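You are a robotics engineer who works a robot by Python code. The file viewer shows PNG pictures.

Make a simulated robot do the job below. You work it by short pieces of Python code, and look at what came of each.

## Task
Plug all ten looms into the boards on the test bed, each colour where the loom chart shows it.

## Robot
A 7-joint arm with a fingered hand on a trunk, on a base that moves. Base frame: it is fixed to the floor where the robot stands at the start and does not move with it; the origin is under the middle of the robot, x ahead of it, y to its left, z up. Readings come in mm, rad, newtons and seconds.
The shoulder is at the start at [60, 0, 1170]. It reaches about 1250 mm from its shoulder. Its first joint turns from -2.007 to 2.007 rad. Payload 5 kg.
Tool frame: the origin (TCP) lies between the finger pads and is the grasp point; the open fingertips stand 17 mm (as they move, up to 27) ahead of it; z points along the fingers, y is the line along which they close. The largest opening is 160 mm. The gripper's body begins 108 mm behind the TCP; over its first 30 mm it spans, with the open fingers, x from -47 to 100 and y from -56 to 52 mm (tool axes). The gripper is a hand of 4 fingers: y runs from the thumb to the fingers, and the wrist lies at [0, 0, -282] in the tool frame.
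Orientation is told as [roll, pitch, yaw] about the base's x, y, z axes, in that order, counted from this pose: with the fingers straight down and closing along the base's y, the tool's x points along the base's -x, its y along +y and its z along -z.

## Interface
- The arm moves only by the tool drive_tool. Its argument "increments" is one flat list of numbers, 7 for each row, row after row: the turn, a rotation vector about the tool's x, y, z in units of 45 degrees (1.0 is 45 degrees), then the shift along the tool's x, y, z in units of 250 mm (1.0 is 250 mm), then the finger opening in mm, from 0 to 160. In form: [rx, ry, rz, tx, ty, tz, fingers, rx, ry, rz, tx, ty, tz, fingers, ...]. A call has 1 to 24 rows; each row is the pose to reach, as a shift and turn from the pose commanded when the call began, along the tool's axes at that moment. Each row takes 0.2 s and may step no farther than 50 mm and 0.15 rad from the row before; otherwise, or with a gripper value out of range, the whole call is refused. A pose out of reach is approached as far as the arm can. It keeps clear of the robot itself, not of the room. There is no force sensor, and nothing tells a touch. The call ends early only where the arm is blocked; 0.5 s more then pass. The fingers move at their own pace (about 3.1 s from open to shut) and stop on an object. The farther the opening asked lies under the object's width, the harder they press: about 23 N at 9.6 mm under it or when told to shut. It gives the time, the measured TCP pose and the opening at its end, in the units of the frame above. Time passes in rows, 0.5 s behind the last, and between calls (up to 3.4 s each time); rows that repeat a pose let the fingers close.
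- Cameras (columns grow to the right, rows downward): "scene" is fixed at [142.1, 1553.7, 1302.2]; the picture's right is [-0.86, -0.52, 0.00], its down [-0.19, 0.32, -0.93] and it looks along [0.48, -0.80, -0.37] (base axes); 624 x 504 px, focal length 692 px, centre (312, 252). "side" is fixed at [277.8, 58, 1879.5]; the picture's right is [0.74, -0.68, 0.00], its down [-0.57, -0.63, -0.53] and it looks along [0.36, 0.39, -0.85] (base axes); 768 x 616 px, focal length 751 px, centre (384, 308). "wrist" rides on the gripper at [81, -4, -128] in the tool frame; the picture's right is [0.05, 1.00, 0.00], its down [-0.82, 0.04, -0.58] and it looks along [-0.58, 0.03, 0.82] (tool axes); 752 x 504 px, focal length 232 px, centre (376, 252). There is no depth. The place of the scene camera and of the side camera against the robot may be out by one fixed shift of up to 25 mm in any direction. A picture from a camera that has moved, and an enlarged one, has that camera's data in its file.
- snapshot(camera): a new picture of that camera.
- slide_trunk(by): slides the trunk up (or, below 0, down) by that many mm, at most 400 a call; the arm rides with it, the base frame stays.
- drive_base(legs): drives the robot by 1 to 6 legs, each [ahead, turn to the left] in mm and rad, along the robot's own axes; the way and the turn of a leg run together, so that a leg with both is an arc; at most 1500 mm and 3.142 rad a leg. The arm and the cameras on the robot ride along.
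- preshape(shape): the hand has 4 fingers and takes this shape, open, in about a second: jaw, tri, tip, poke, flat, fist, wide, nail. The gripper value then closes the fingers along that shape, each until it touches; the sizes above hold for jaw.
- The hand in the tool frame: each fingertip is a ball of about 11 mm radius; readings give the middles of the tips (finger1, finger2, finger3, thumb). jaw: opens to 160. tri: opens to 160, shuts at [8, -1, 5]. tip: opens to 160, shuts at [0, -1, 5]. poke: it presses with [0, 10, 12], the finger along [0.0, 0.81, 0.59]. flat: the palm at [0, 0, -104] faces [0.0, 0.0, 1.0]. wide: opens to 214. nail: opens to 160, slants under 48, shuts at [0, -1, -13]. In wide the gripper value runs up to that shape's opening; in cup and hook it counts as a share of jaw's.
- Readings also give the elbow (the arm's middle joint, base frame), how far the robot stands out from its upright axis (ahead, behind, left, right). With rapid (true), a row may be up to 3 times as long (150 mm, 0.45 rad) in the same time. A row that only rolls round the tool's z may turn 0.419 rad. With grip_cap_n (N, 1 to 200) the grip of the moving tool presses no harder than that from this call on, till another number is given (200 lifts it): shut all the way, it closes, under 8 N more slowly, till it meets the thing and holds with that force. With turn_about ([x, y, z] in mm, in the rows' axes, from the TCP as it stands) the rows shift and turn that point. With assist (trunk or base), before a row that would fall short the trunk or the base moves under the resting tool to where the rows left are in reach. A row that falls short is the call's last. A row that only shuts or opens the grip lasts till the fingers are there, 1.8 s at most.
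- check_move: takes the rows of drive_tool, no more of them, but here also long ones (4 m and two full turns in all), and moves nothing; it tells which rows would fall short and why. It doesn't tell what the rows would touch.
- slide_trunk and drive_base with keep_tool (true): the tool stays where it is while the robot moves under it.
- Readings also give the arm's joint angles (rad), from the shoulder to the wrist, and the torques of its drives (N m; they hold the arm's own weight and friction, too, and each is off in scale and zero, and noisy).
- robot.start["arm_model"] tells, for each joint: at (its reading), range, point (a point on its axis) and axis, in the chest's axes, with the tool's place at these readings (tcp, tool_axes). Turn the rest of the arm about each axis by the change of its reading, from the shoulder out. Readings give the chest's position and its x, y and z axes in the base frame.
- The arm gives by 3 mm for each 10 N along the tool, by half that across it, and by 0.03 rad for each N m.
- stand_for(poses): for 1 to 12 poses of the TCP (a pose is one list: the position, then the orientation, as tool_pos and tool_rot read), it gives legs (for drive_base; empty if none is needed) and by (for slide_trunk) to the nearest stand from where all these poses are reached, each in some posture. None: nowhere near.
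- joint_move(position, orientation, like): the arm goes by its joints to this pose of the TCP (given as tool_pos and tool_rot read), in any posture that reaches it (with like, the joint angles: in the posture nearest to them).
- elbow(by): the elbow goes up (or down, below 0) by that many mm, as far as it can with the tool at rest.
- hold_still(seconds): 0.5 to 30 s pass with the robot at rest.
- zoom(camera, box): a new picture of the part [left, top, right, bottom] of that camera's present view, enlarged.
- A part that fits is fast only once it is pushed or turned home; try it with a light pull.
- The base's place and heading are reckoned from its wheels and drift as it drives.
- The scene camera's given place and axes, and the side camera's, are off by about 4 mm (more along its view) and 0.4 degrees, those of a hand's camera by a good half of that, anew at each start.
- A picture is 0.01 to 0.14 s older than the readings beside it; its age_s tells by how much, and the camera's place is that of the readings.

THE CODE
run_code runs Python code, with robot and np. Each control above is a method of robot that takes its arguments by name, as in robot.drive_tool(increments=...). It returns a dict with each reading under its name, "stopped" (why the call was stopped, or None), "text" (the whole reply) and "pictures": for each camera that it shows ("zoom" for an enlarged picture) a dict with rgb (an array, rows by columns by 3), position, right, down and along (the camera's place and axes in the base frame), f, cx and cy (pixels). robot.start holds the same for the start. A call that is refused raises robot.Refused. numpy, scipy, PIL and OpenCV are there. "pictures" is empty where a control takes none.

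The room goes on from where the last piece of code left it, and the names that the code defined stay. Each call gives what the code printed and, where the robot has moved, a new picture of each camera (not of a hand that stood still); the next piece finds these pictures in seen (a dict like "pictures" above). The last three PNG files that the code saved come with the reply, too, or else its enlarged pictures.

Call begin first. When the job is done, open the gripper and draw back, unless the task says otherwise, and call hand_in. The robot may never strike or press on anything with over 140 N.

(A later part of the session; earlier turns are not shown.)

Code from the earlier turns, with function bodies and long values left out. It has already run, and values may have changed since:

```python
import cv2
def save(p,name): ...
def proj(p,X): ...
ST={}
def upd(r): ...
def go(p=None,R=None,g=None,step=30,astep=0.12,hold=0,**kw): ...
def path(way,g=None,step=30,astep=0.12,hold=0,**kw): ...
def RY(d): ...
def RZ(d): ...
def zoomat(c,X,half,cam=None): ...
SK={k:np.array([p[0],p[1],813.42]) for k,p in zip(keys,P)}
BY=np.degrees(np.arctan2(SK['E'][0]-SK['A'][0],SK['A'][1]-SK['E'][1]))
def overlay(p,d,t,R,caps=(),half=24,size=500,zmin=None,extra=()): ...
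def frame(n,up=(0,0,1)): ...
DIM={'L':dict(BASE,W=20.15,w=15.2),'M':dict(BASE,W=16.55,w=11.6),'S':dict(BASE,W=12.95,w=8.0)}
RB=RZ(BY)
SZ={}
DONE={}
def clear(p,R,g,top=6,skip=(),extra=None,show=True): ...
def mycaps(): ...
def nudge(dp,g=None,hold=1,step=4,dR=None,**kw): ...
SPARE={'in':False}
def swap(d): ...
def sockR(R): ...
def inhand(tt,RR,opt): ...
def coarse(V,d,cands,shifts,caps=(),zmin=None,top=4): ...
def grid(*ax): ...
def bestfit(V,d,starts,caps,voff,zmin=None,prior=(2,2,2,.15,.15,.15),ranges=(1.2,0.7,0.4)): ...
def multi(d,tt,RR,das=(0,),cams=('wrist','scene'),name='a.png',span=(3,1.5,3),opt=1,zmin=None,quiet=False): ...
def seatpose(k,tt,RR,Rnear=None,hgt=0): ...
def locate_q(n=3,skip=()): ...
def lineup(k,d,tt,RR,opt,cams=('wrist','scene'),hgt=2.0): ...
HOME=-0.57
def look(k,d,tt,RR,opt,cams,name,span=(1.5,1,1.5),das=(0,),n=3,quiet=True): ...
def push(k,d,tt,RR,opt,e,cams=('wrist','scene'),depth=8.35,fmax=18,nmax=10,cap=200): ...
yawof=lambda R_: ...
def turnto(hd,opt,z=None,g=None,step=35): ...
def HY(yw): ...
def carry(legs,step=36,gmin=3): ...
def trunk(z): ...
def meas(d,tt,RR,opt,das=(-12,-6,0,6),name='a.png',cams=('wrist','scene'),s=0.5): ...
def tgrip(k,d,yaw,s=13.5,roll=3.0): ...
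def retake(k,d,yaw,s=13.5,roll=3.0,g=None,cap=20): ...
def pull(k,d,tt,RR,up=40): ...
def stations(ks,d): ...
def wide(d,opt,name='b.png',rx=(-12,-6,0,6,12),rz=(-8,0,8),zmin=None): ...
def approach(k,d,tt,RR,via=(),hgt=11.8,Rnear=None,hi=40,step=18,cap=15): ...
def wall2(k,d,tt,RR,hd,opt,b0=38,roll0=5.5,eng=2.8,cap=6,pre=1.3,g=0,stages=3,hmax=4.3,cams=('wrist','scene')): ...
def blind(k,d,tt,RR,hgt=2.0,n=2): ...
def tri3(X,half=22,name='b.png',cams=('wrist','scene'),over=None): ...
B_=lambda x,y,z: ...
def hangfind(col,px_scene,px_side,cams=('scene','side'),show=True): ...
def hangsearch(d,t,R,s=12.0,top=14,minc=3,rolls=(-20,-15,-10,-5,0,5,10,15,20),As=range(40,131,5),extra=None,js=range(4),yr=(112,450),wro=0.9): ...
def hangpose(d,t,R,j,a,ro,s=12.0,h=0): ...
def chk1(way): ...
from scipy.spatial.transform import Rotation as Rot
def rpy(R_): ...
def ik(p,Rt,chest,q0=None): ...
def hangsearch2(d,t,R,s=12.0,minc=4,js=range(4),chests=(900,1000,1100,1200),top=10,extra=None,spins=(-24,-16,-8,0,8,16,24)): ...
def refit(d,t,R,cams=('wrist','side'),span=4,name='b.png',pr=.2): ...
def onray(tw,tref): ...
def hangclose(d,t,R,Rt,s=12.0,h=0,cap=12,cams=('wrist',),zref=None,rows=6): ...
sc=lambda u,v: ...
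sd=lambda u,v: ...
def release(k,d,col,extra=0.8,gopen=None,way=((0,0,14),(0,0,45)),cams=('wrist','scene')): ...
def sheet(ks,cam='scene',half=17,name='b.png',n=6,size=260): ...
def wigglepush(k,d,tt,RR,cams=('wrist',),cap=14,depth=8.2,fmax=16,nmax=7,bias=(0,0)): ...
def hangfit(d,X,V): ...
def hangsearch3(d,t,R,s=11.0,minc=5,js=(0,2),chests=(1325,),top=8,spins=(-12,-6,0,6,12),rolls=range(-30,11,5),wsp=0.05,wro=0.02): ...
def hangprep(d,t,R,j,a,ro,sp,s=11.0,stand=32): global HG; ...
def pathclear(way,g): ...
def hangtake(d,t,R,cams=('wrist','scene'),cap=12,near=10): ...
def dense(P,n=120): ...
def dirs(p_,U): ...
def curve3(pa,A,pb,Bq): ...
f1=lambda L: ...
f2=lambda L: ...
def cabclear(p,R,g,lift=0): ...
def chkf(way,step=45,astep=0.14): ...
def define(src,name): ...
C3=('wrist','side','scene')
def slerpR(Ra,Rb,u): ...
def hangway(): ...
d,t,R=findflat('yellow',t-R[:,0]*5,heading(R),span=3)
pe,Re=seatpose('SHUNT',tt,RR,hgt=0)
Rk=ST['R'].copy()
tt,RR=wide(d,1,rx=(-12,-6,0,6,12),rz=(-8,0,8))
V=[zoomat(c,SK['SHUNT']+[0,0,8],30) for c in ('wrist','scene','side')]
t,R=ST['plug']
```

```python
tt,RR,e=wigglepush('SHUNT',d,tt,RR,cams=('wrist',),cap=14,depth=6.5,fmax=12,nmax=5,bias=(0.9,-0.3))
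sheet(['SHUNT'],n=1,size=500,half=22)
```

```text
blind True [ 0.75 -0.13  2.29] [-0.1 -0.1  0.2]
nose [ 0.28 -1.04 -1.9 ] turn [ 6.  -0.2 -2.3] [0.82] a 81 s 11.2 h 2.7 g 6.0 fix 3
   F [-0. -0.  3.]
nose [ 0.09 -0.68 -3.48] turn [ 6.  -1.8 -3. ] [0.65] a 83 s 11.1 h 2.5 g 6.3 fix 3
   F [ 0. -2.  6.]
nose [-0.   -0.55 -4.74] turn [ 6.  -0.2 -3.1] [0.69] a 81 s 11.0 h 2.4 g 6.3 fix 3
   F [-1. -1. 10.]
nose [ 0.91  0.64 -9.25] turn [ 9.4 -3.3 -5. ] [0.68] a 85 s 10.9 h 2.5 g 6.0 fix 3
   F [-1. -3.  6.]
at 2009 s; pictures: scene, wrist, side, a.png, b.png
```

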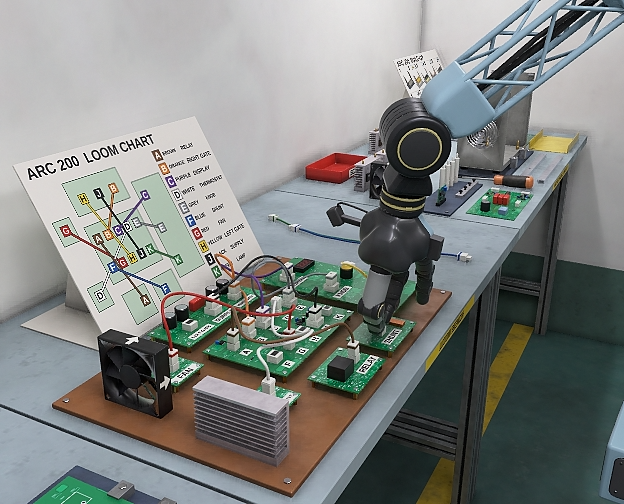

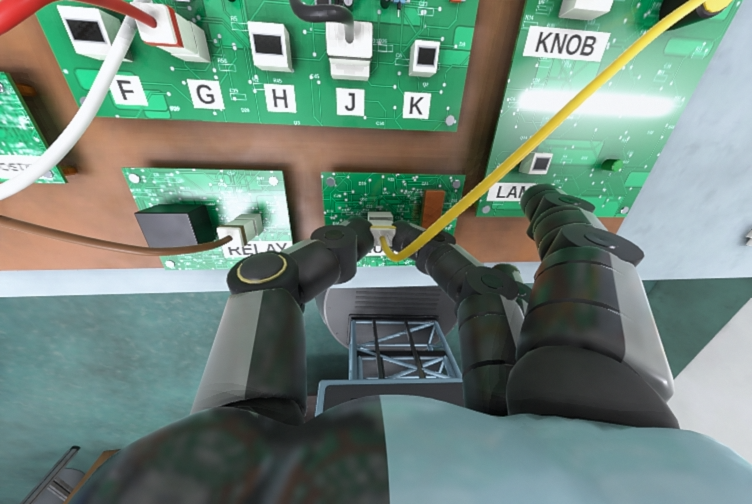

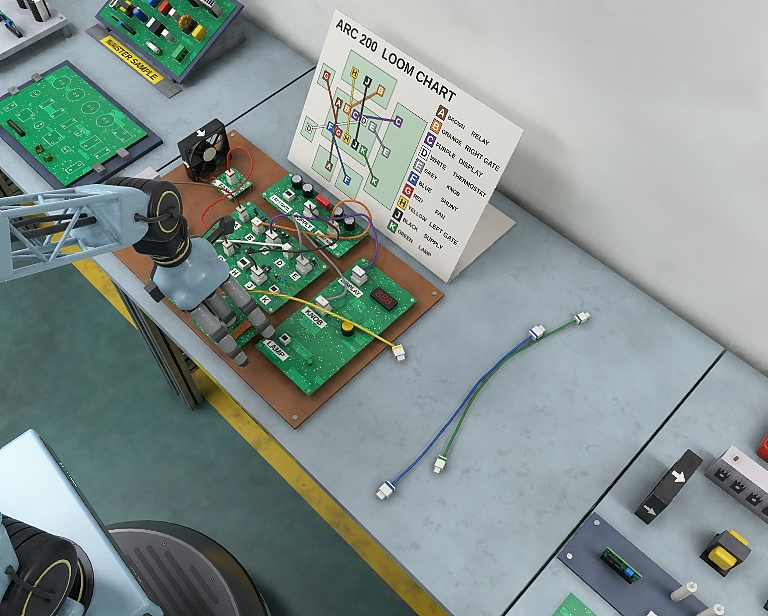

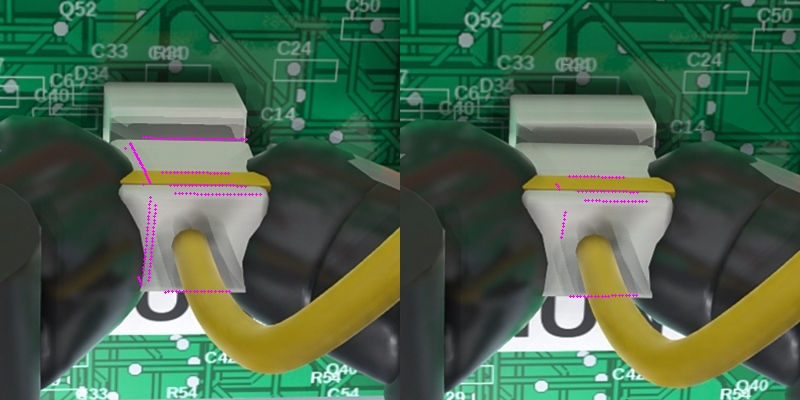

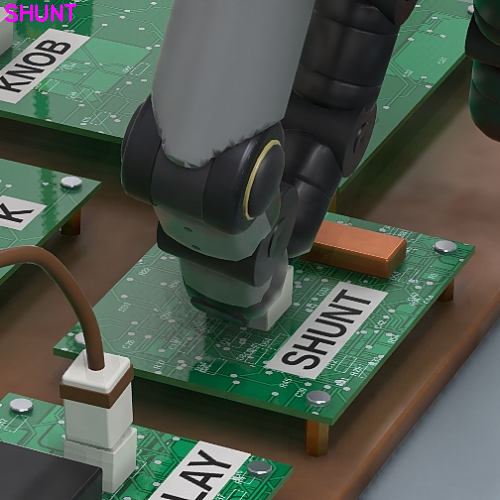

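```python
ST['plug']=(SK['SHUNT']+[0,0,HOME],sockR(ST['plug'][1]))
r=release('SHUNT',d,'yellow',extra=1.5,gopen=d['W']+8,way=((0,0,12),(-15,3,45),(-25,8,75))); DONE.pop('SHUNT')
print(ST['q'])
```

```text
press [-1. -2. 10.] unload [-1. -2.  3.]
SHUNT shoulder [ 0.09  0.18 -0.37] turn [-0.5 -0.4 -0.9] [0.53, 0.84]
[-0.51 -0.06 -0.    2.17 -0.18  0.94  2.11]
at 2016 s; pictures: scene, wrist, side, a.png
```

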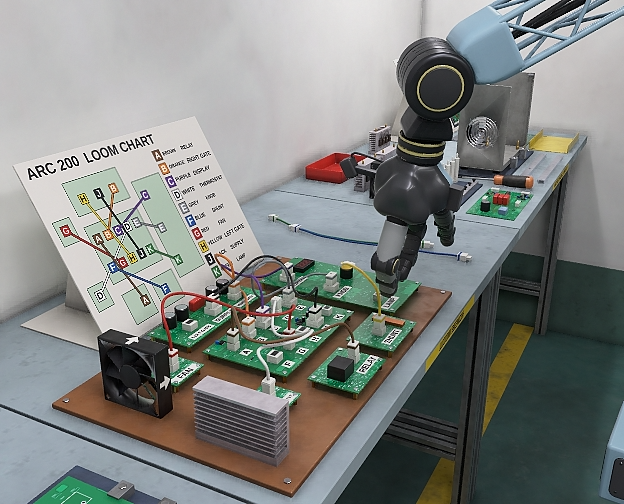

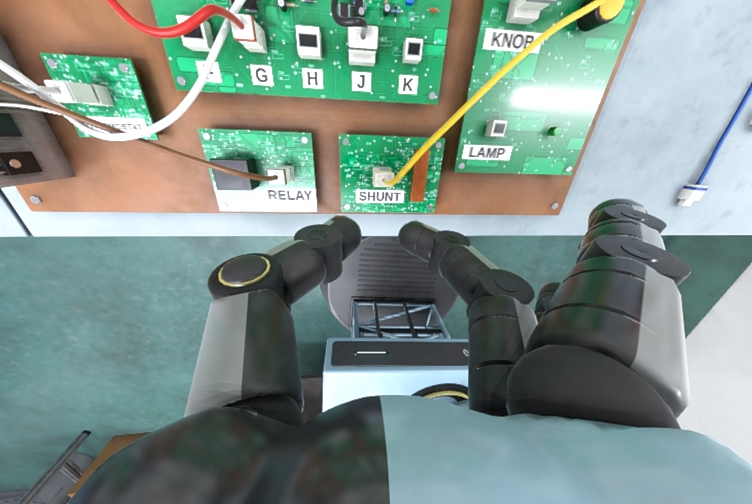

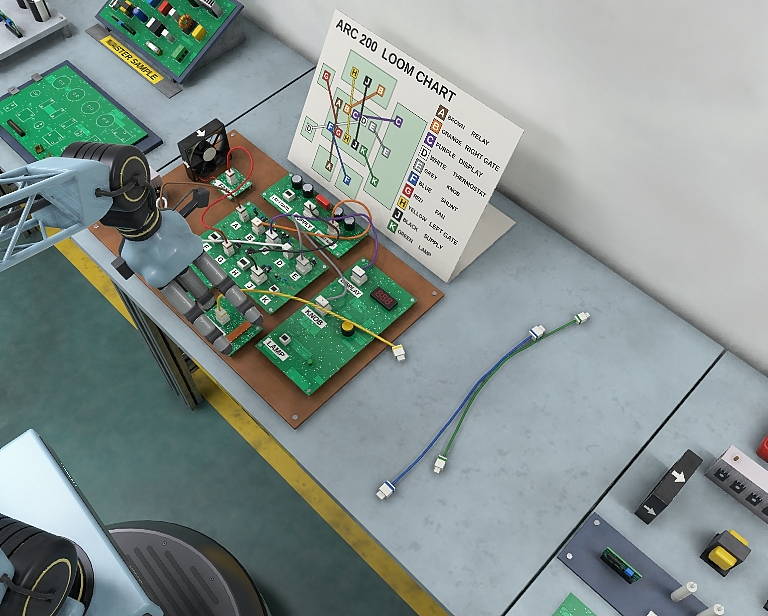

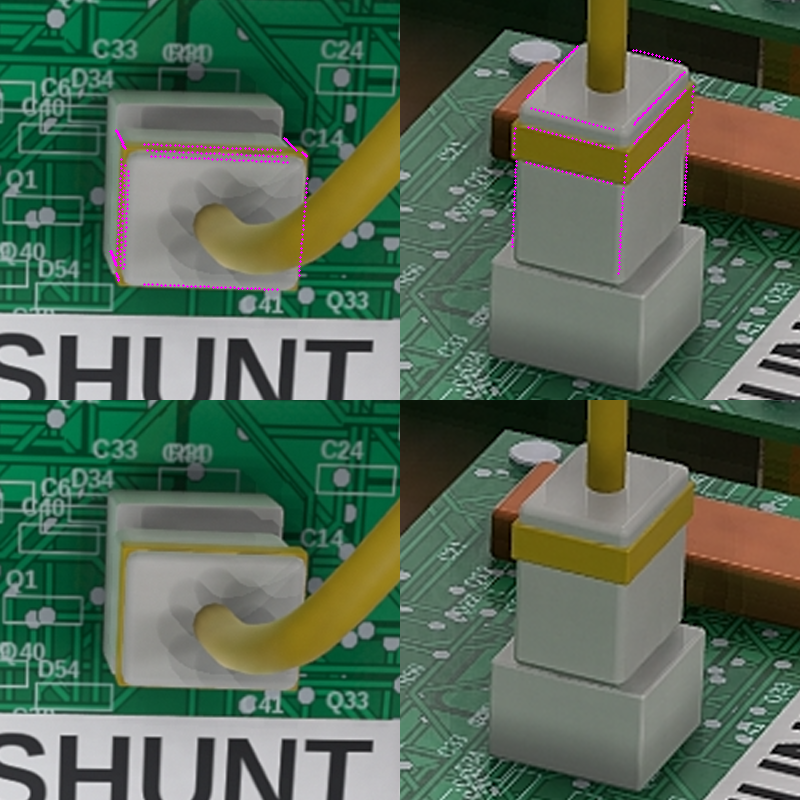

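```python
go(B_(-165,-65,965),HY(184),step=20); trunk(950)
turnto(420,1); print(ST['q'])
dt=swap(d); p,Rt,t,Q=tgrip('SHUNT',dt,450,13); SPARE['in']=False; clear(p,Rt,dt['W']+9,top=3)
way=[(p+RB@[0,30,110],Rt),(p+RB@[0,22,35],Rt)]; print(chk1(way+[(p,Rt)]),pathclear(way,dt['W']+9))
path(way,g=dt['W']+9,step=16); print(ST['q'])
tt,RR=retake('SHUNT',dt,450,s=13.0,cap=15)
tt,RR=pull('SHUNT',dt,tt,RR); print(inhand(tt,RR,1),ST['r']['fingertips'],ST['q'])
```

```text
trunk None 950.5 [-0.42  0.05 -0.02  2.06 -0.04  1.04  1.91]
[-0.28  0.06  0.08  2.06  0.03  1.06 -2.28]
[(7.0, 'sSHUNT', 'ttip'), (7.4, 'sSHUNT', 'ftip'), (8.4, 'shb', 'tnail')]
every row is in reach (37.9, 'sSHUNT', 'tnail')
[-0.33  0.19  0.09  2.13  0.    0.86 -2.8 ]
offset [-1.22  0.61  0.04]
closed 6.7
pull F -2 g 6.7
bed [-164.29  -59.47  854.21] n [ 0.01 -0.01 -1.  ] [0.85, 0.84] a=90.5 pinch [-11.92  -0.87  -0.94] y [-0.06  1.   -0.01] g 6.7
(np.float64(90.49951060392065), array([-11.92,  -0.87,  -0.94])) [[30.5, 95.1, 3.4], [-0.3, 13.7, 5.7], [-29.8, 93.0, 4.1], [0.0, -15.7, 3.9]] [-0.29  0.17  0.09  2.15  0.    0.87 -2.85]
at 2037 s; pictures: scene, wrist, side, b.png
```

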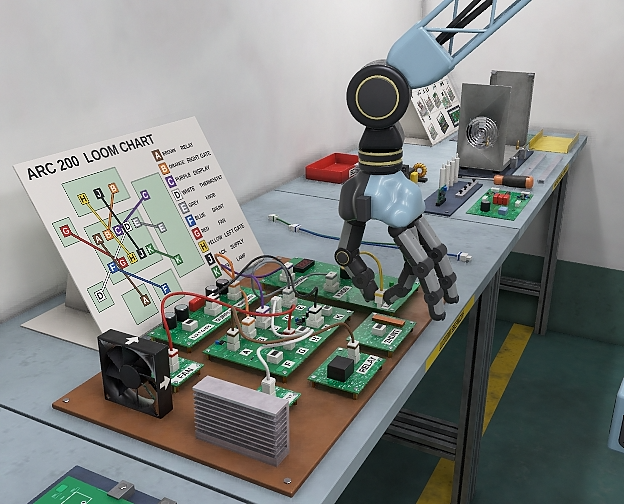

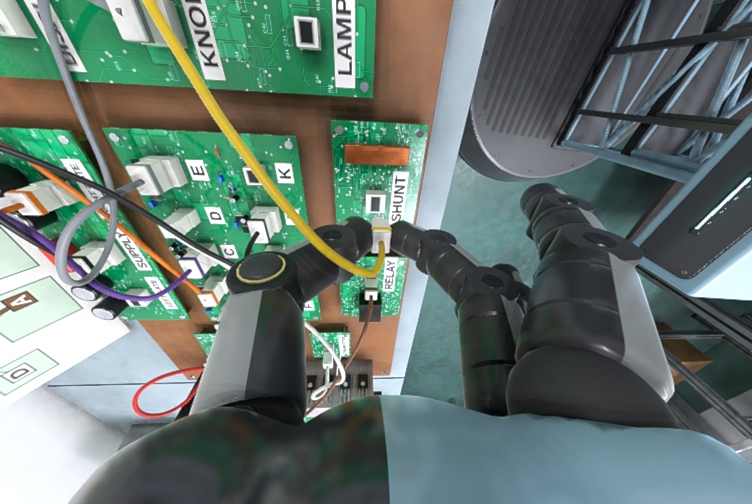

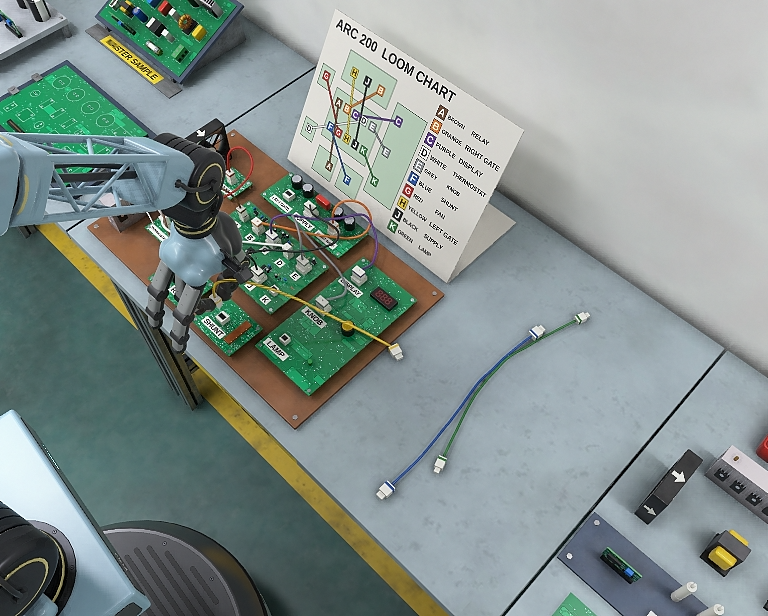

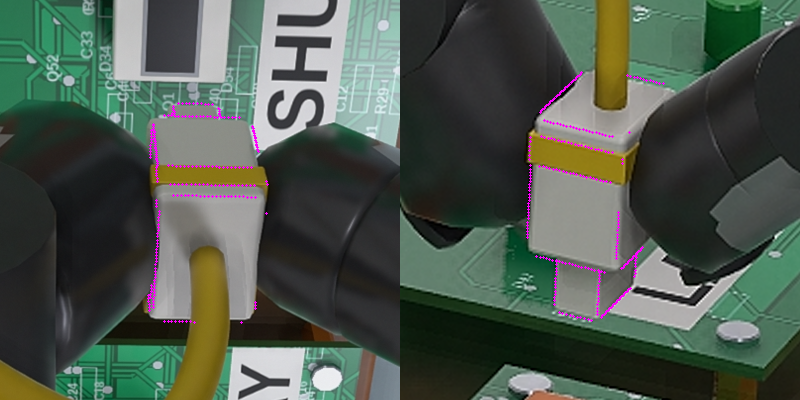

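```python
nudge([0,0,0],g=4.0,hold=1)
carry([[(B_(-150,-80,900),450),(B_(-120,-130,960),450),(B_(-70,-220,1060),445),(B_(-40,-260,1140),440)]],step=26,gmin=1); trunk(900)
upd(robot.hold_still(seconds=1.0))
carry([[(B_(-130,-200,1140),380)],[(B_(-205,-85,1135),315)]],step=22,gmin=1)
upd(robot.hold_still(seconds=2.0)); print(ST['q'])
Rl=RB@RY(8)@RB.T@HY(315); y=-35
way=[(B_(-240,y,1120),Rl),(B_(-245,y,1090),Rl),(B_(-245,y,990),Rl)]
print(chk1(way)); path(way,step=18,hold=2); print(ST['q'],ST['r']['grip_width'])
```

```text
g 7.2 trunk None 901.3 [ 0.09  0.19  0.09  1.39 -0.01  1.6  -2.99]
g 7.2 g 7.2 [-0.03 -0.17  0.26  1.8   0.07  1.47 -0.52]
every row is in reach
[-0.09 -0.1   0.33  2.05  0.1   1.28 -0.4 ] 7.2
at 2053 s; pictures: scene, wrist, side
```

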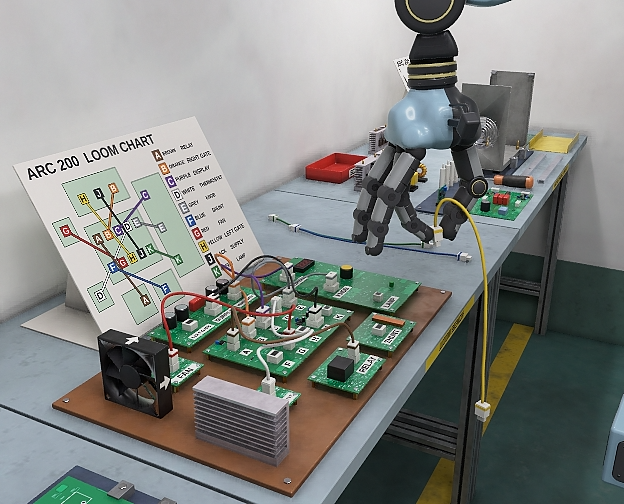

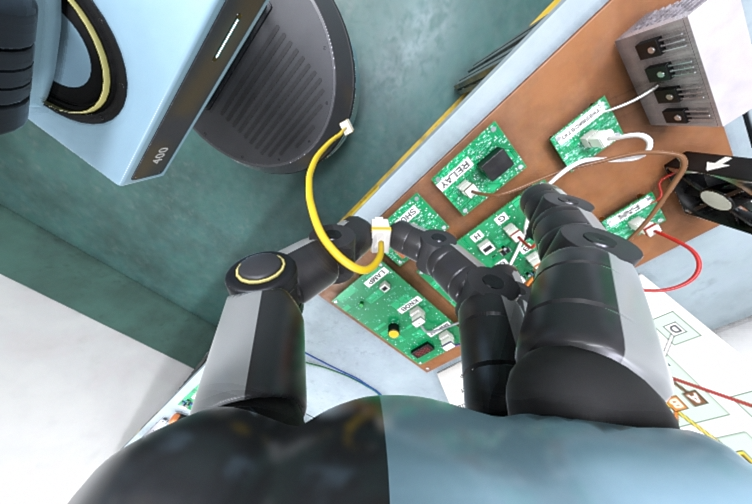

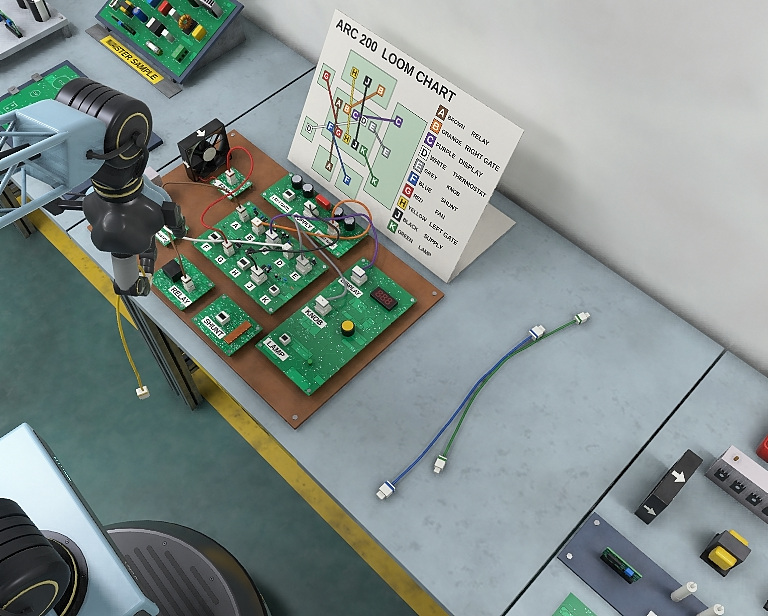

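```python
V=[zoomat(c,SK['H']+[10,0,35],85) for c in ('scene','side')]
save(np.hstack([cv2.resize(p['rgb'],(780,628)) for p in V]),'a.png'); print([p['rgb'].shape for p in V])
```

```text
[(504, 624, 3), (616, 768, 3)]
at 2055 s; pictures: a.png
```

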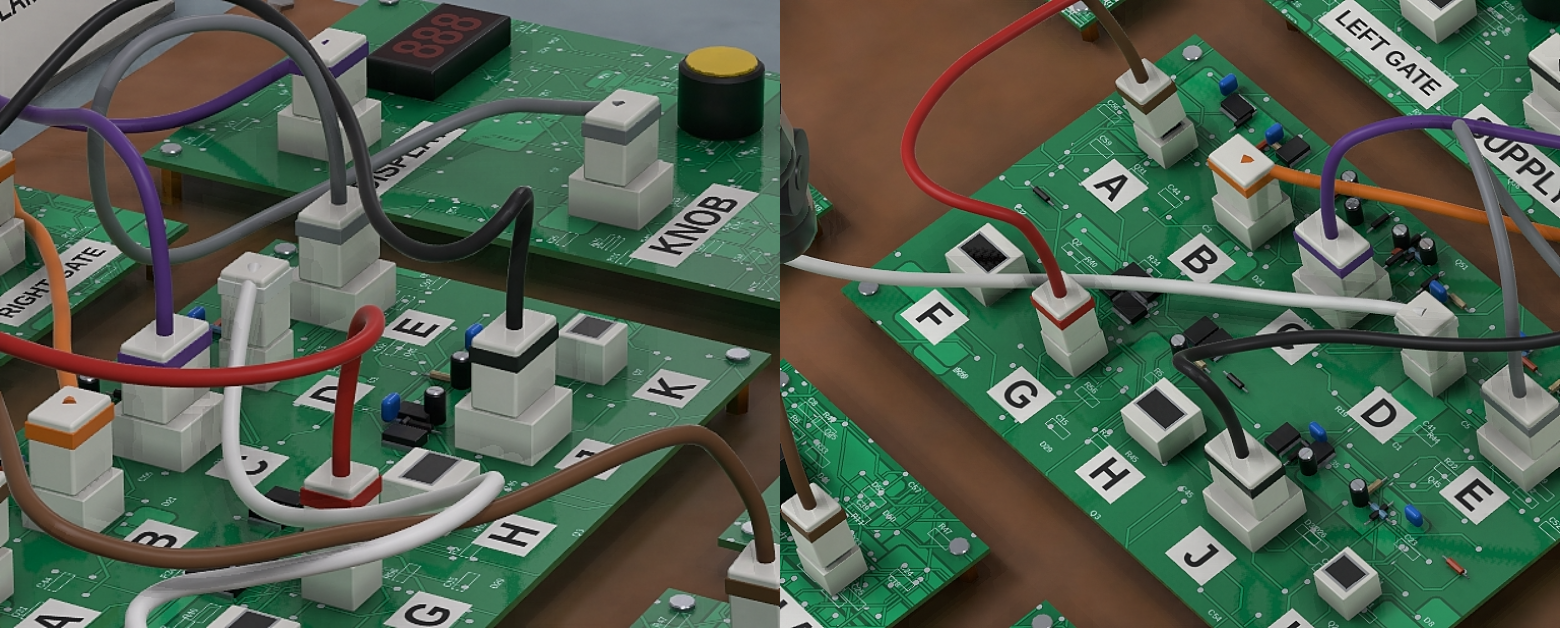

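```python
ims=[]
for cam in ('scene','side'):
    row=[]
    for k in ('A','RELAY','G','FAN'):
        im=zoomat(cam,SK[k]+[0,0,4],17)['rgb']; H_,W_=im.shape[:2]; im=cv2.resize(im[:,(W_-H_)//2:(W_+H_)//2],(390,390)).copy(); cv2.putText(im,k,(4,20),0,0.7,(255,0,255),2); row.append(im)
    ims.append(np.hstack(row))
save(np.vstack(ims),'b.png')
```

```text
at 2055 s; pictures: b.png
```

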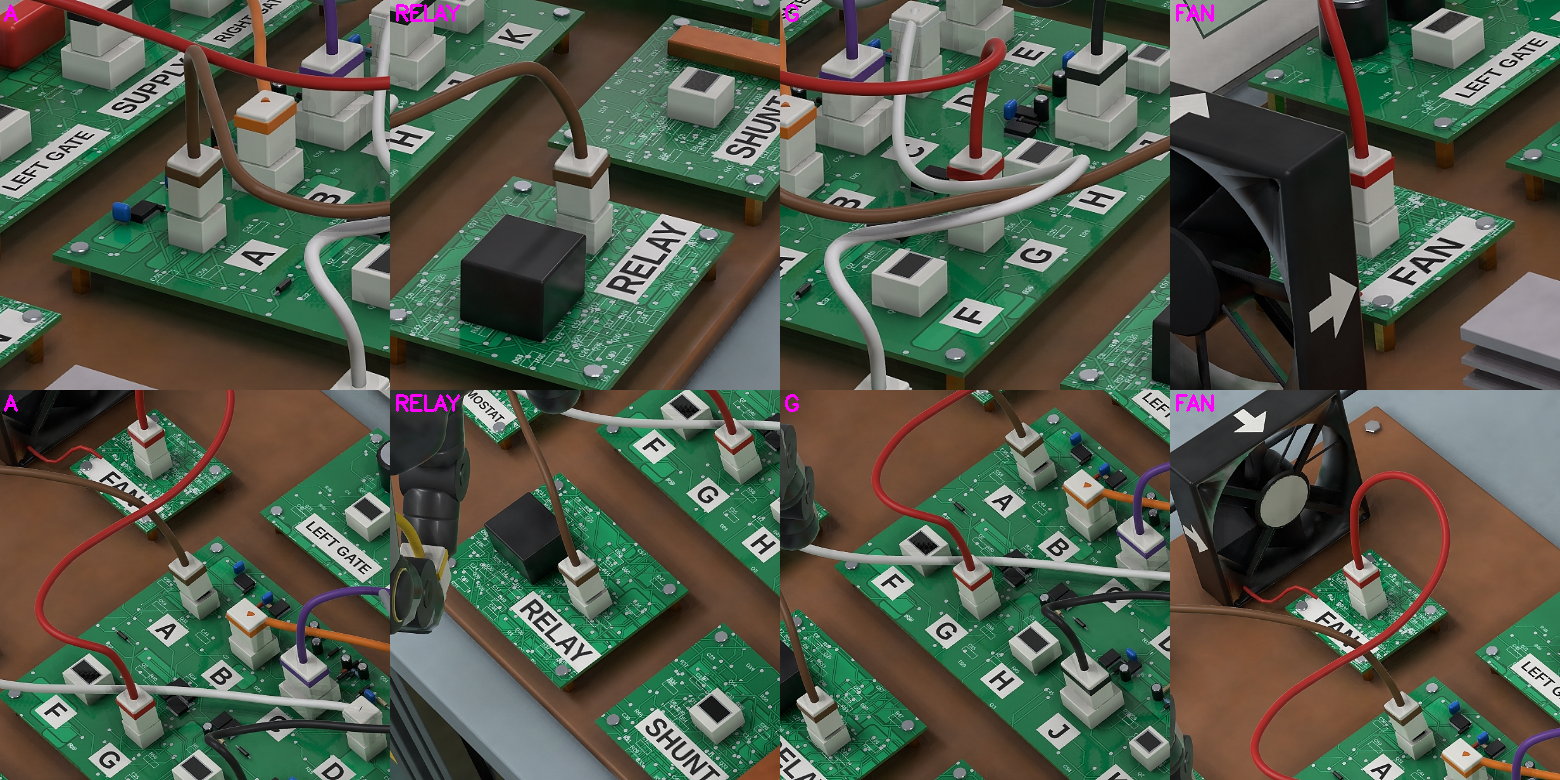

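```python
def audit(ks=None,cams=('scene','side'),name='b.png',size=260):
    ks=ks or list(DONE); caps=mycaps(); Q=sockR(frame(RZ(180+BY)[:,0])@RY(90)); ims=[]; out={}
    for k in ks:
        d_=DIM[SZ[k]]; V=[zoomat(c,SK[k]+[0,0,6],30) for c in cams]
        st=coarse(V,d_,[(SK[k]+[0,0,2.0],Q)],grid((0.5,0.5),(0.5,0.5),(3.0,0.25)),caps,813.7,top=2)
        t_,R_,q,OF=bestfit(V,d_,st,caps,[0.15 if c=='wrist' else 0.08 for c in cams],813.7,prior=(2,.5,.5,.05,.05,.05),ranges=(0.7,0.4))
        e=(t_-SK[k])@RB; rv=np.degrees(Rot.from_matrix(R_@Q.T).as_rotvec()@RB); out[k]=(t_,R_)
        print('%-8s %-7s'%(k,DONE.get(k)),e,rv.round(1),q)
        im=overlay(V[0],d_,t_+OF[0],R_,size=size,half=17,caps=caps,zmin=813.7); im=np.ascontiguousarray(im); cv2.putText(im,k,(4,20),0,0.7,(255,0,255),2); ims.append(im)
    n=min(6,len(ims))
    while len(ims)%n: ims.append(ims[0]*0)
    if name: save(np.vstack([np.hstack(ims[i:i+n]) for i in range(0,len(ims),n)]),name)
    return out
AU=audit()
```

```text
E        grey    [ 0.05  0.06 -0.32] [-0.1 -0.3  0.4] [0.76, 0.91]
KNOB     grey    [-0.03  0.08 -0.33] [-0.1 -0.5  0.3] [0.9, 0.93]
RGATE    orange  [ 0.05  0.18 -0.31] [ 0.1 -0.2  0.2] [0.86, 0.6]
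B        orange  [-0.01  0.2  -0.31] [-0.1 -0.4  0.3] [0.99, 0.93]
C        purple  [-0.01  0.3  -0.29] [ 0.3 -0.4  0.2] [0.81, 0.85]
DISPLAY  purple  [-0.06 -0.3  -0.37] [-0.6 -0.2  0.4] [0.81, 0.88]
A        brown   [-0.51  0.58  0.23] [-0.6 -1.3  0.5] [0.55, 0.66]
RELAY    brown   [-0.15  0.11 -0.99] [-1.4  4.2  1.3] [0.66, 0.56]
D        white   [-0.38  0.66  0.31] [-0.8 -0.  -0.7] [0.68, 0.44]
THERMO   white   [ 0.06  0.04 -0.64] [ 2.3  0.8 -2.5] [0.61, 0]
J        black   [-0.07  0.17 -0.3 ] [ 0.1 -0.3 -0.1] [0.9, 0.83]
SUPPLY   black   [-0.03  0.01 -0.35] [ 0.1 -0.2  0.2] [0.8, 0.82]
G        red     [ 0.12  0.08 -0.29] [ 0.2 -0.7  0.8] [0.7, 0.94]
FAN      red     [-0.05 -0.1  -0.33] [-0.  -0.2  0.4] [0.63, 0.97]
at 2055 s; pictures: b.png
```

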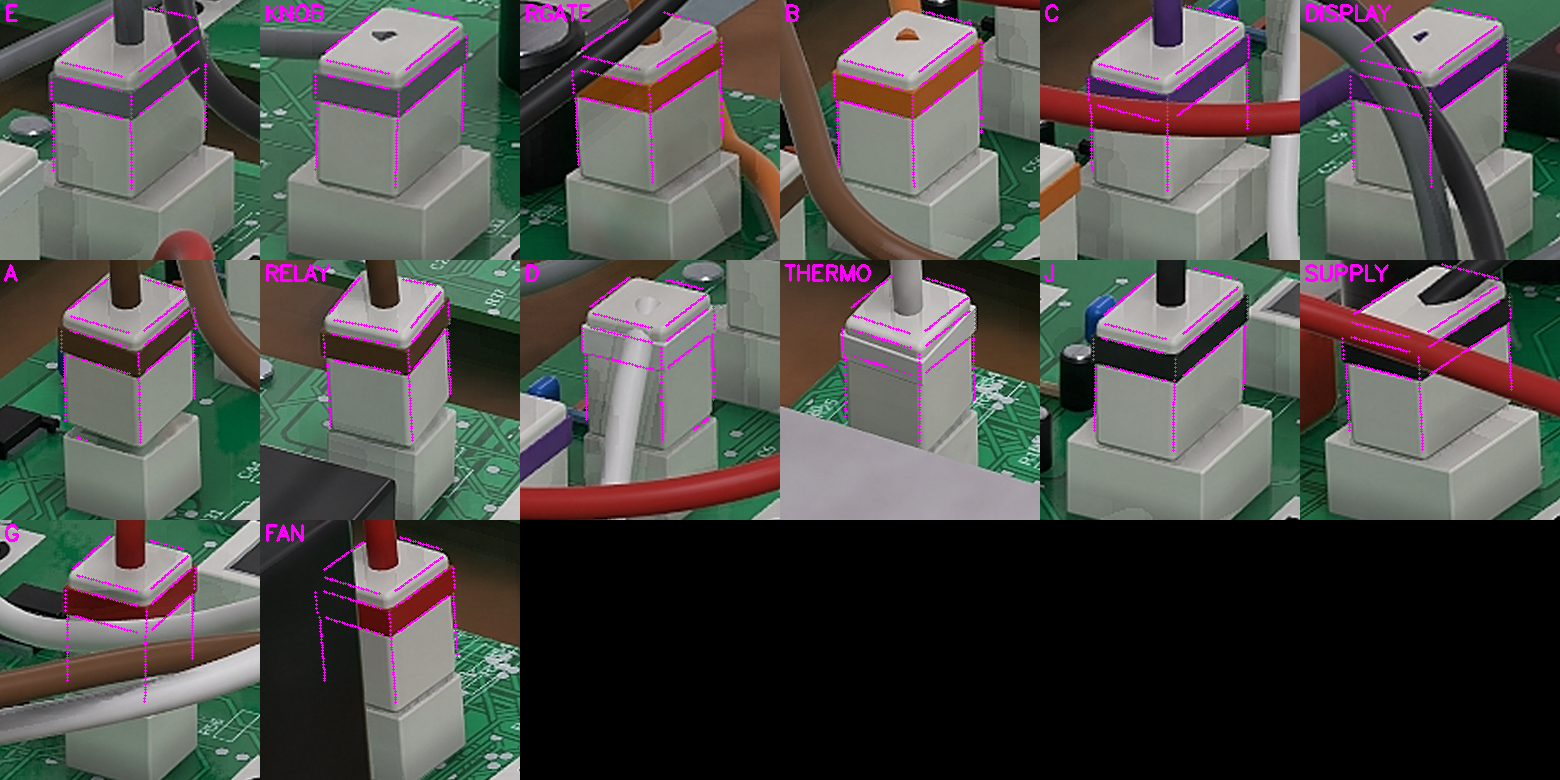

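```python
def closeups(ks,cams=('scene','side'),half=16,size=390,name='b.png',dz=5):
    ims=[]
    for cam in cams:
        row=[]
        for k in ks:
            p=zoomat(cam,SK[k]+[0,0,dz],half); u=proj(p,(SK[k]+[0,0,dz])[None])[0]; s=half*p['f']/((SK[k]-p['position'])@p['along'])
            M=np.array([[size/2/s,0,size/2-u[0]*size/2/s],[0,size/2/s,size/2-u[1]*size/2/s]]); im=cv2.warpAffine(p['rgb'],M,(size,size),flags=cv2.INTER_CUBIC); cv2.putText(im,k,(4,20),0,0.7,(255,0,255),2); row.append(im)
        ims.append(np.hstack(row))
    save(np.vstack(ims),name)
closeups(['A','RELAY','D','FAN'])
```

```text
at 2055 s; pictures: b.png
```

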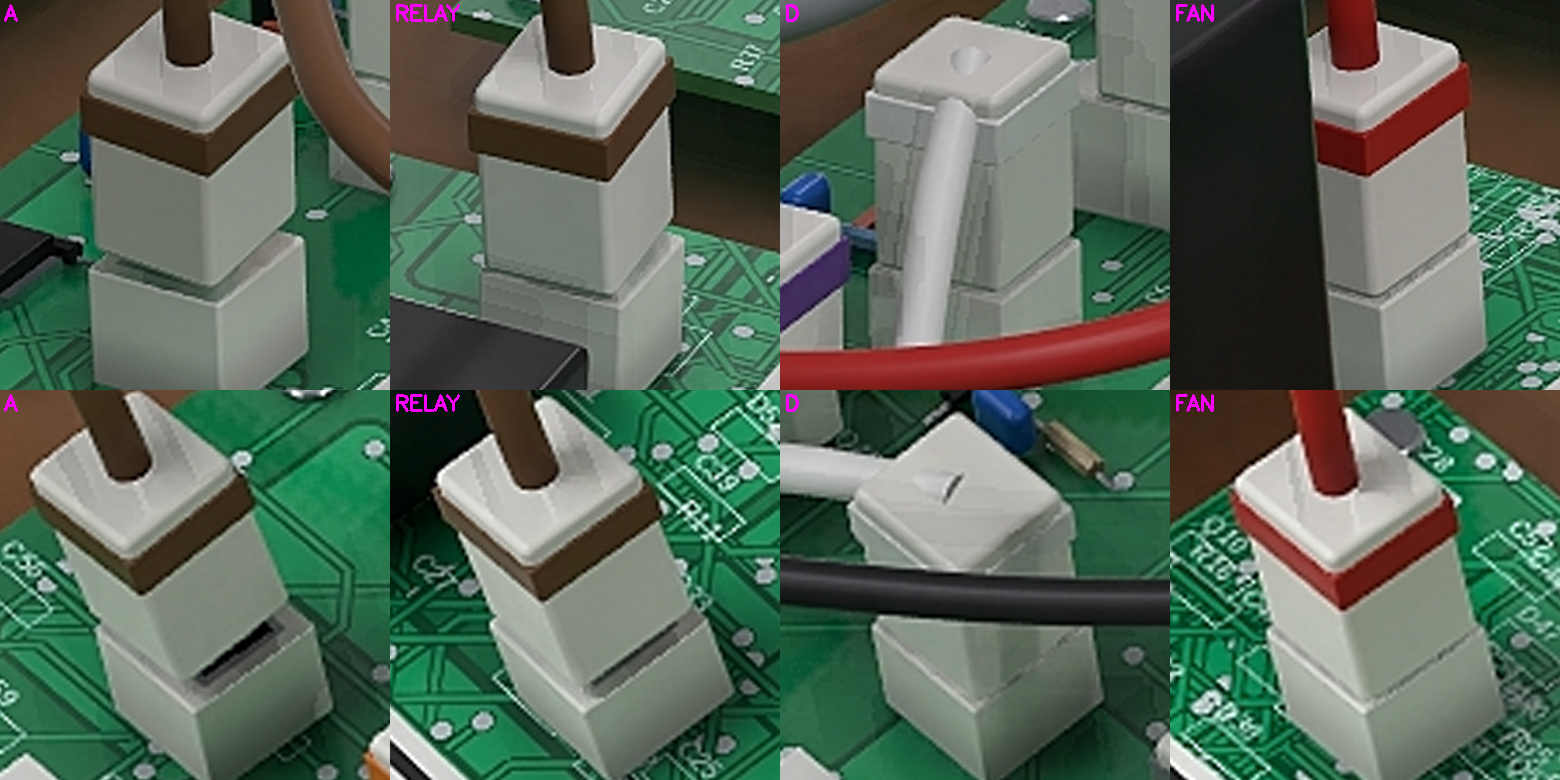

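```python
way=[(B_(-232,-35,975),RB@RY(8)@RB.T@HY(310)),(B_(-185,-30,950),HY(298)),(B_(-120,-15,930),HY(280))]
print(chk1(way)); path(way,step=16,hold=1)
pe,Re=seatpose('H',tt,RR,hgt=12); print(yawof(Re))
approach('H',dt,tt,RR,via=[(B_(-95,-3,895),None),(B_(-85,0,872),None)],hgt=12,hi=18,step=10)
print(ST['q'])
tt,RR,e,rv=look('H',dt,tt,RR,1,C3,'a.png',span=(2.5,1.5,2.5),das=(-4,0,4))
tri3(SK['H']+[30,0,22],half=70,cams=('scene','side'));
```

```text
every row is in reach
274.2089221461337
seat clear [(5.5, 'mid', 'ftip'), (6.3, 'mid', 'fnail'), (7.6, 'mainb', 'tnail'), (8.1, 'pB', 'sp30')]
[-0.18  0.3   0.32  1.93 -0.17  0.88  0.5 ]
nose [-0.5  -0.15  3.82] turn [-1.7  0.3  0.4] [0.53, 0.83, 0.83] a 89 s 10.4 h -0.2 g 7.2 fix 1
at 2063 s; pictures: scene, wrist, side, a.png, b.png
```

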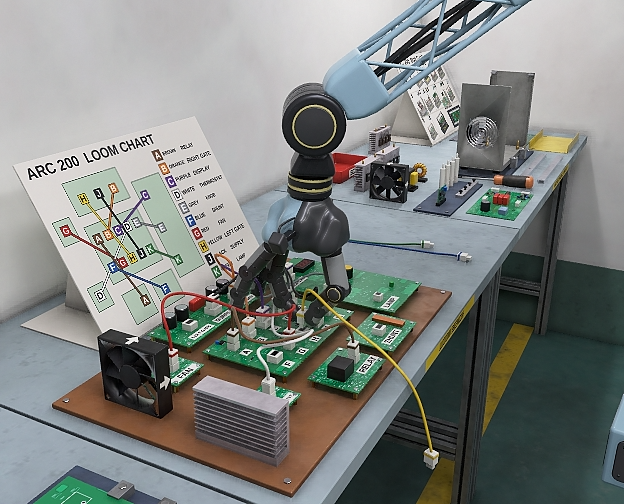

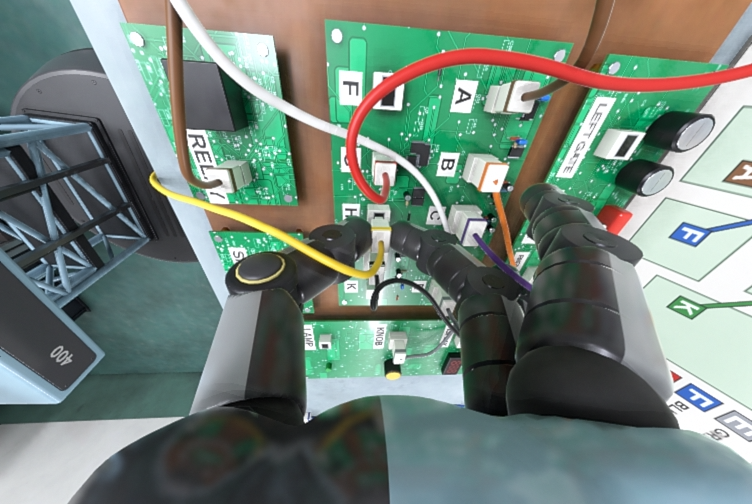

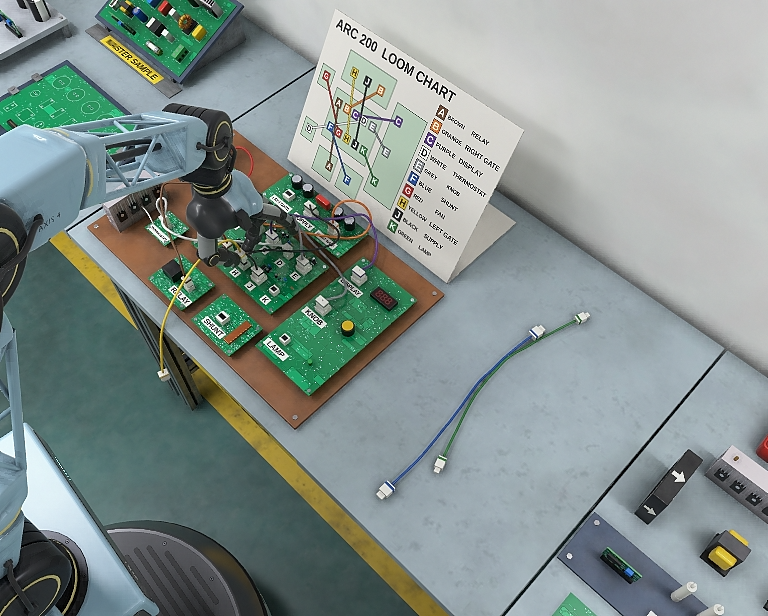

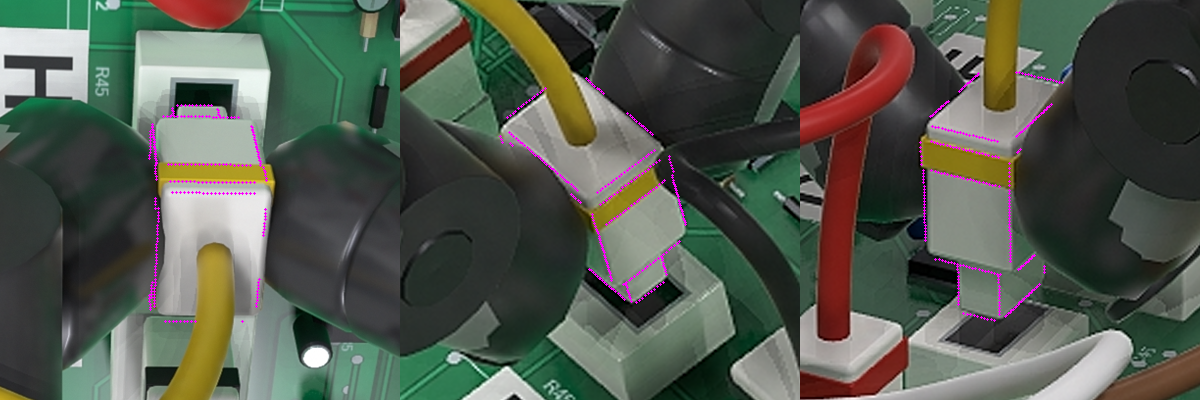

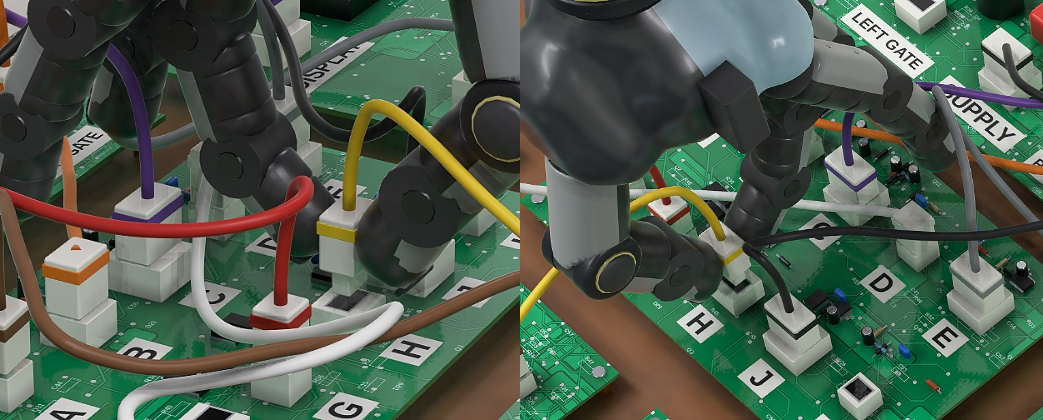

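```python
tt,RR,e=lineup('H',dt,tt,RR,1,cams=C3)
tt,RR,e=push('H',dt,tt,RR,1,e,cams=C3,cap=20,fmax=15,depth=8.25)
```

```text
nose [-0.48 -0.25  3.89] turn [-2.   0.4  0.4] [0.57, 0.81, 0.84] a 89 s 10.4 h -0.2 g 7.2 fix 1
nose [-0.06 -0.52  3.04] turn [-0.1 -0.3 -0.1] [0.51, 0.85, 0.78] a 89 s 10.8 h -0.3 g 7.2 fix 1
nose [ 0.01 -0.38  1.79] turn [ 0.  -0.2 -0.4] [0.78, 0.82, 0.83] a 89 s 11.5 h -0.6 g 7.2 fix 1
nose [ 0.17 -0.3  -0.6 ] turn [-0.7 -0.3 -0.3] [0.74, 0.85, 0.76] a 88 s 11.0 h -0.4 g 7.2 fix 1
    F [-1. -0.  3.] cmd 3.0
nose [ 0.07 -0.3  -1.71] turn [-1.1 -0.4  0.1] [0.7, 0.85, 0.72] a 88 s 11.2 h -0.6 g 7.9 fix 1
    F [-0. -0.  4.] cmd 5.2
nose [ 0.1  -0.03 -2.94] turn [-3.4 -0.3  0.5] [0.79, 0.86, 0.79] a 85 s 10.2 h -0.5 g 7.3 fix 1
    F [-0. -1.  6.] cmd 7.4
nose [ 0.14 -0.16 -3.96] turn [-2.2 -0.6  0.4] [0.76, 0.82, 0.85] a 87 s 10.0 h -0.5 g 7.4 fix 1
    F [-0.  0.  9.] cmd 10.4
nose [ 0.13 -0.36 -7.49] turn [-2.1 -0.4  0.8] [0.77, 0.95, 0.79] a 87 s 9.5 h -0.3 g 7.4 fix 1
    F [-0.  1.  8.] cmd 13.4
nose [ 0.07 -0.19 -8.39] turn [-1.4  0.1  0.7] [0.67, 0.93, 1.0] a 87 s 9.3 h -0.5 g 7.5 fix 1
    F [-0. -1. 11.] cmd 16.4
at 2079 s; pictures: scene, wrist, side, a.png, b.png
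```

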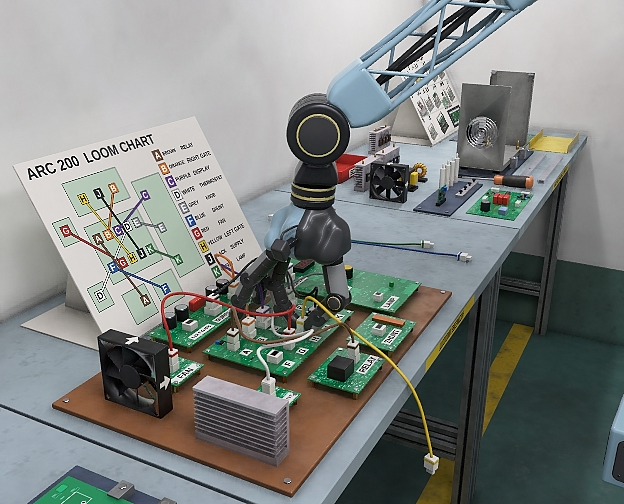

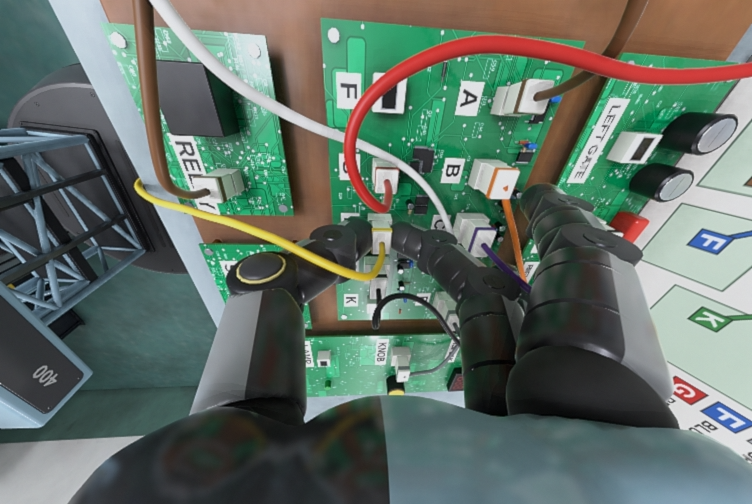

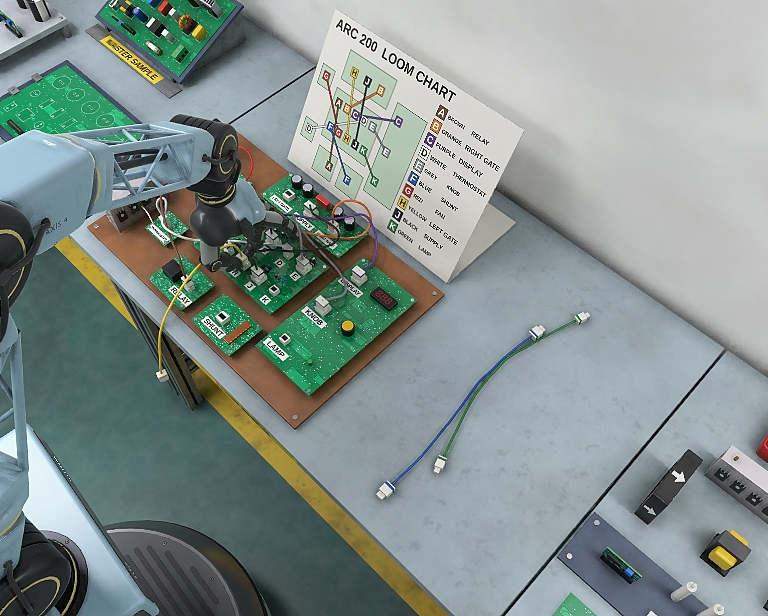

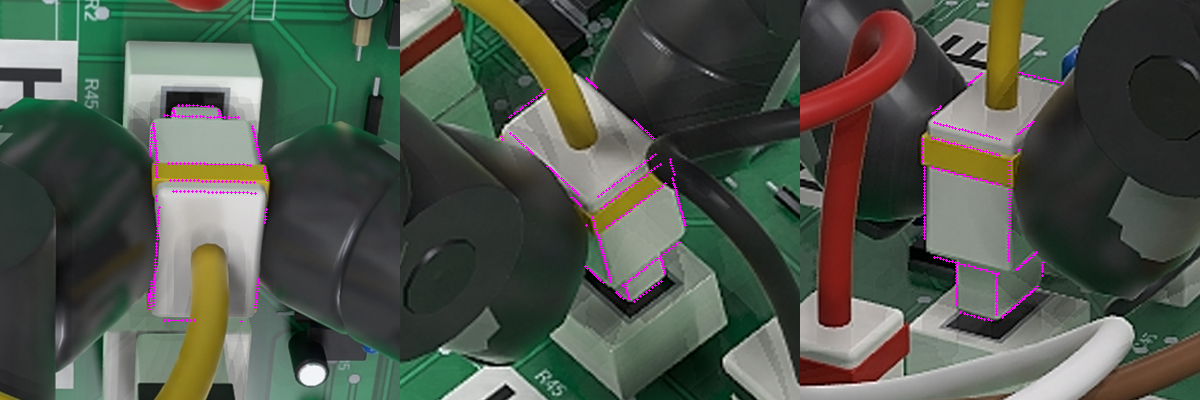

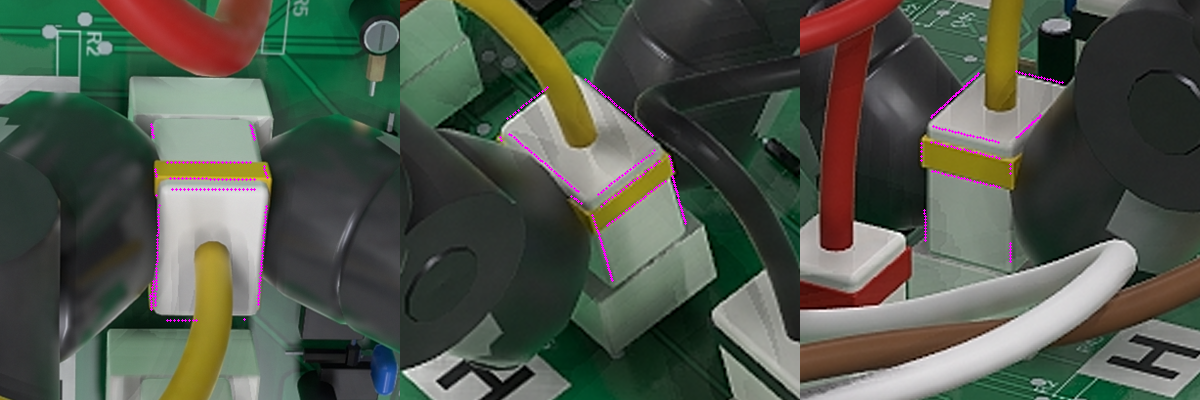

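```python
r=release('H',dt,'yellow',extra=0.8,gopen=dt['W']+6,way=((0,0,16),(0,-5,50),(0,-8,110)),cams=('wrist','side'))
AU=audit(['H','C','B','J','G','E','RGATE','SUPPLY','D','DISPLAY','KNOB','A'])
```

```text
press [-1. -1. 14.] unload [0. 0. 4.]
H shoulder [-0.14 -0.14 -0.37] turn [-0.6  0.8  1. ] [0.84, 0.73]
H        yellow  [-0.02 -0.09 -0.41] [-0.4 -0.9  0.2] [0.82, 0.81]
C        purple  [ 0.13  0.26 -0.24] [0.2 0.8 0. ] [0.81, 0.85]
B        orange  [-0.01  0.2  -0.3 ] [-0.1 -0.4  0.3] [0.99, 0.95]
J        black   [-0.09  0.15 -0.29] [ 0.1 -0.3 -0. ] [0.79, 0.84]
G        red     [ 0.17  0.14 -0.3 ] [ 0.5 -0.8  1.1] [0.69, 0.75]
E        grey    [ 0.08  0.05 -0.3 ] [-0.  -0.3  0.4] [0.74, 0.94]
RGATE    orange  [ 0.17  0.12 -0.28] [-0.2 -0.3 -0.3] [0.94, 0.86]
SUPPLY   black   [-0.01 -0.08 -0.35] [-0.1 -0.3 -0.3] [0.79, 0.64]
D        white   [ 0.08  0.09 -0.27] [ 0.7 -0.   0.8] [0.64, 0.6]
DISPLAY  purple  [-0.18 -0.25 -0.3 ] [-0.2 -0.   0.8] [0.72, 0.93]
KNOB     grey    [-0.06  0.11 -0.32] [-0.  -0.3  0.4] [0.83, 0.93]
A        brown   [ 0.47 -0.72  0.82] [-5.5 -4.5 -1.2] [0.91, 0.56]
at 2088 s; pictures: scene, wrist, side, a.png, b.png
```

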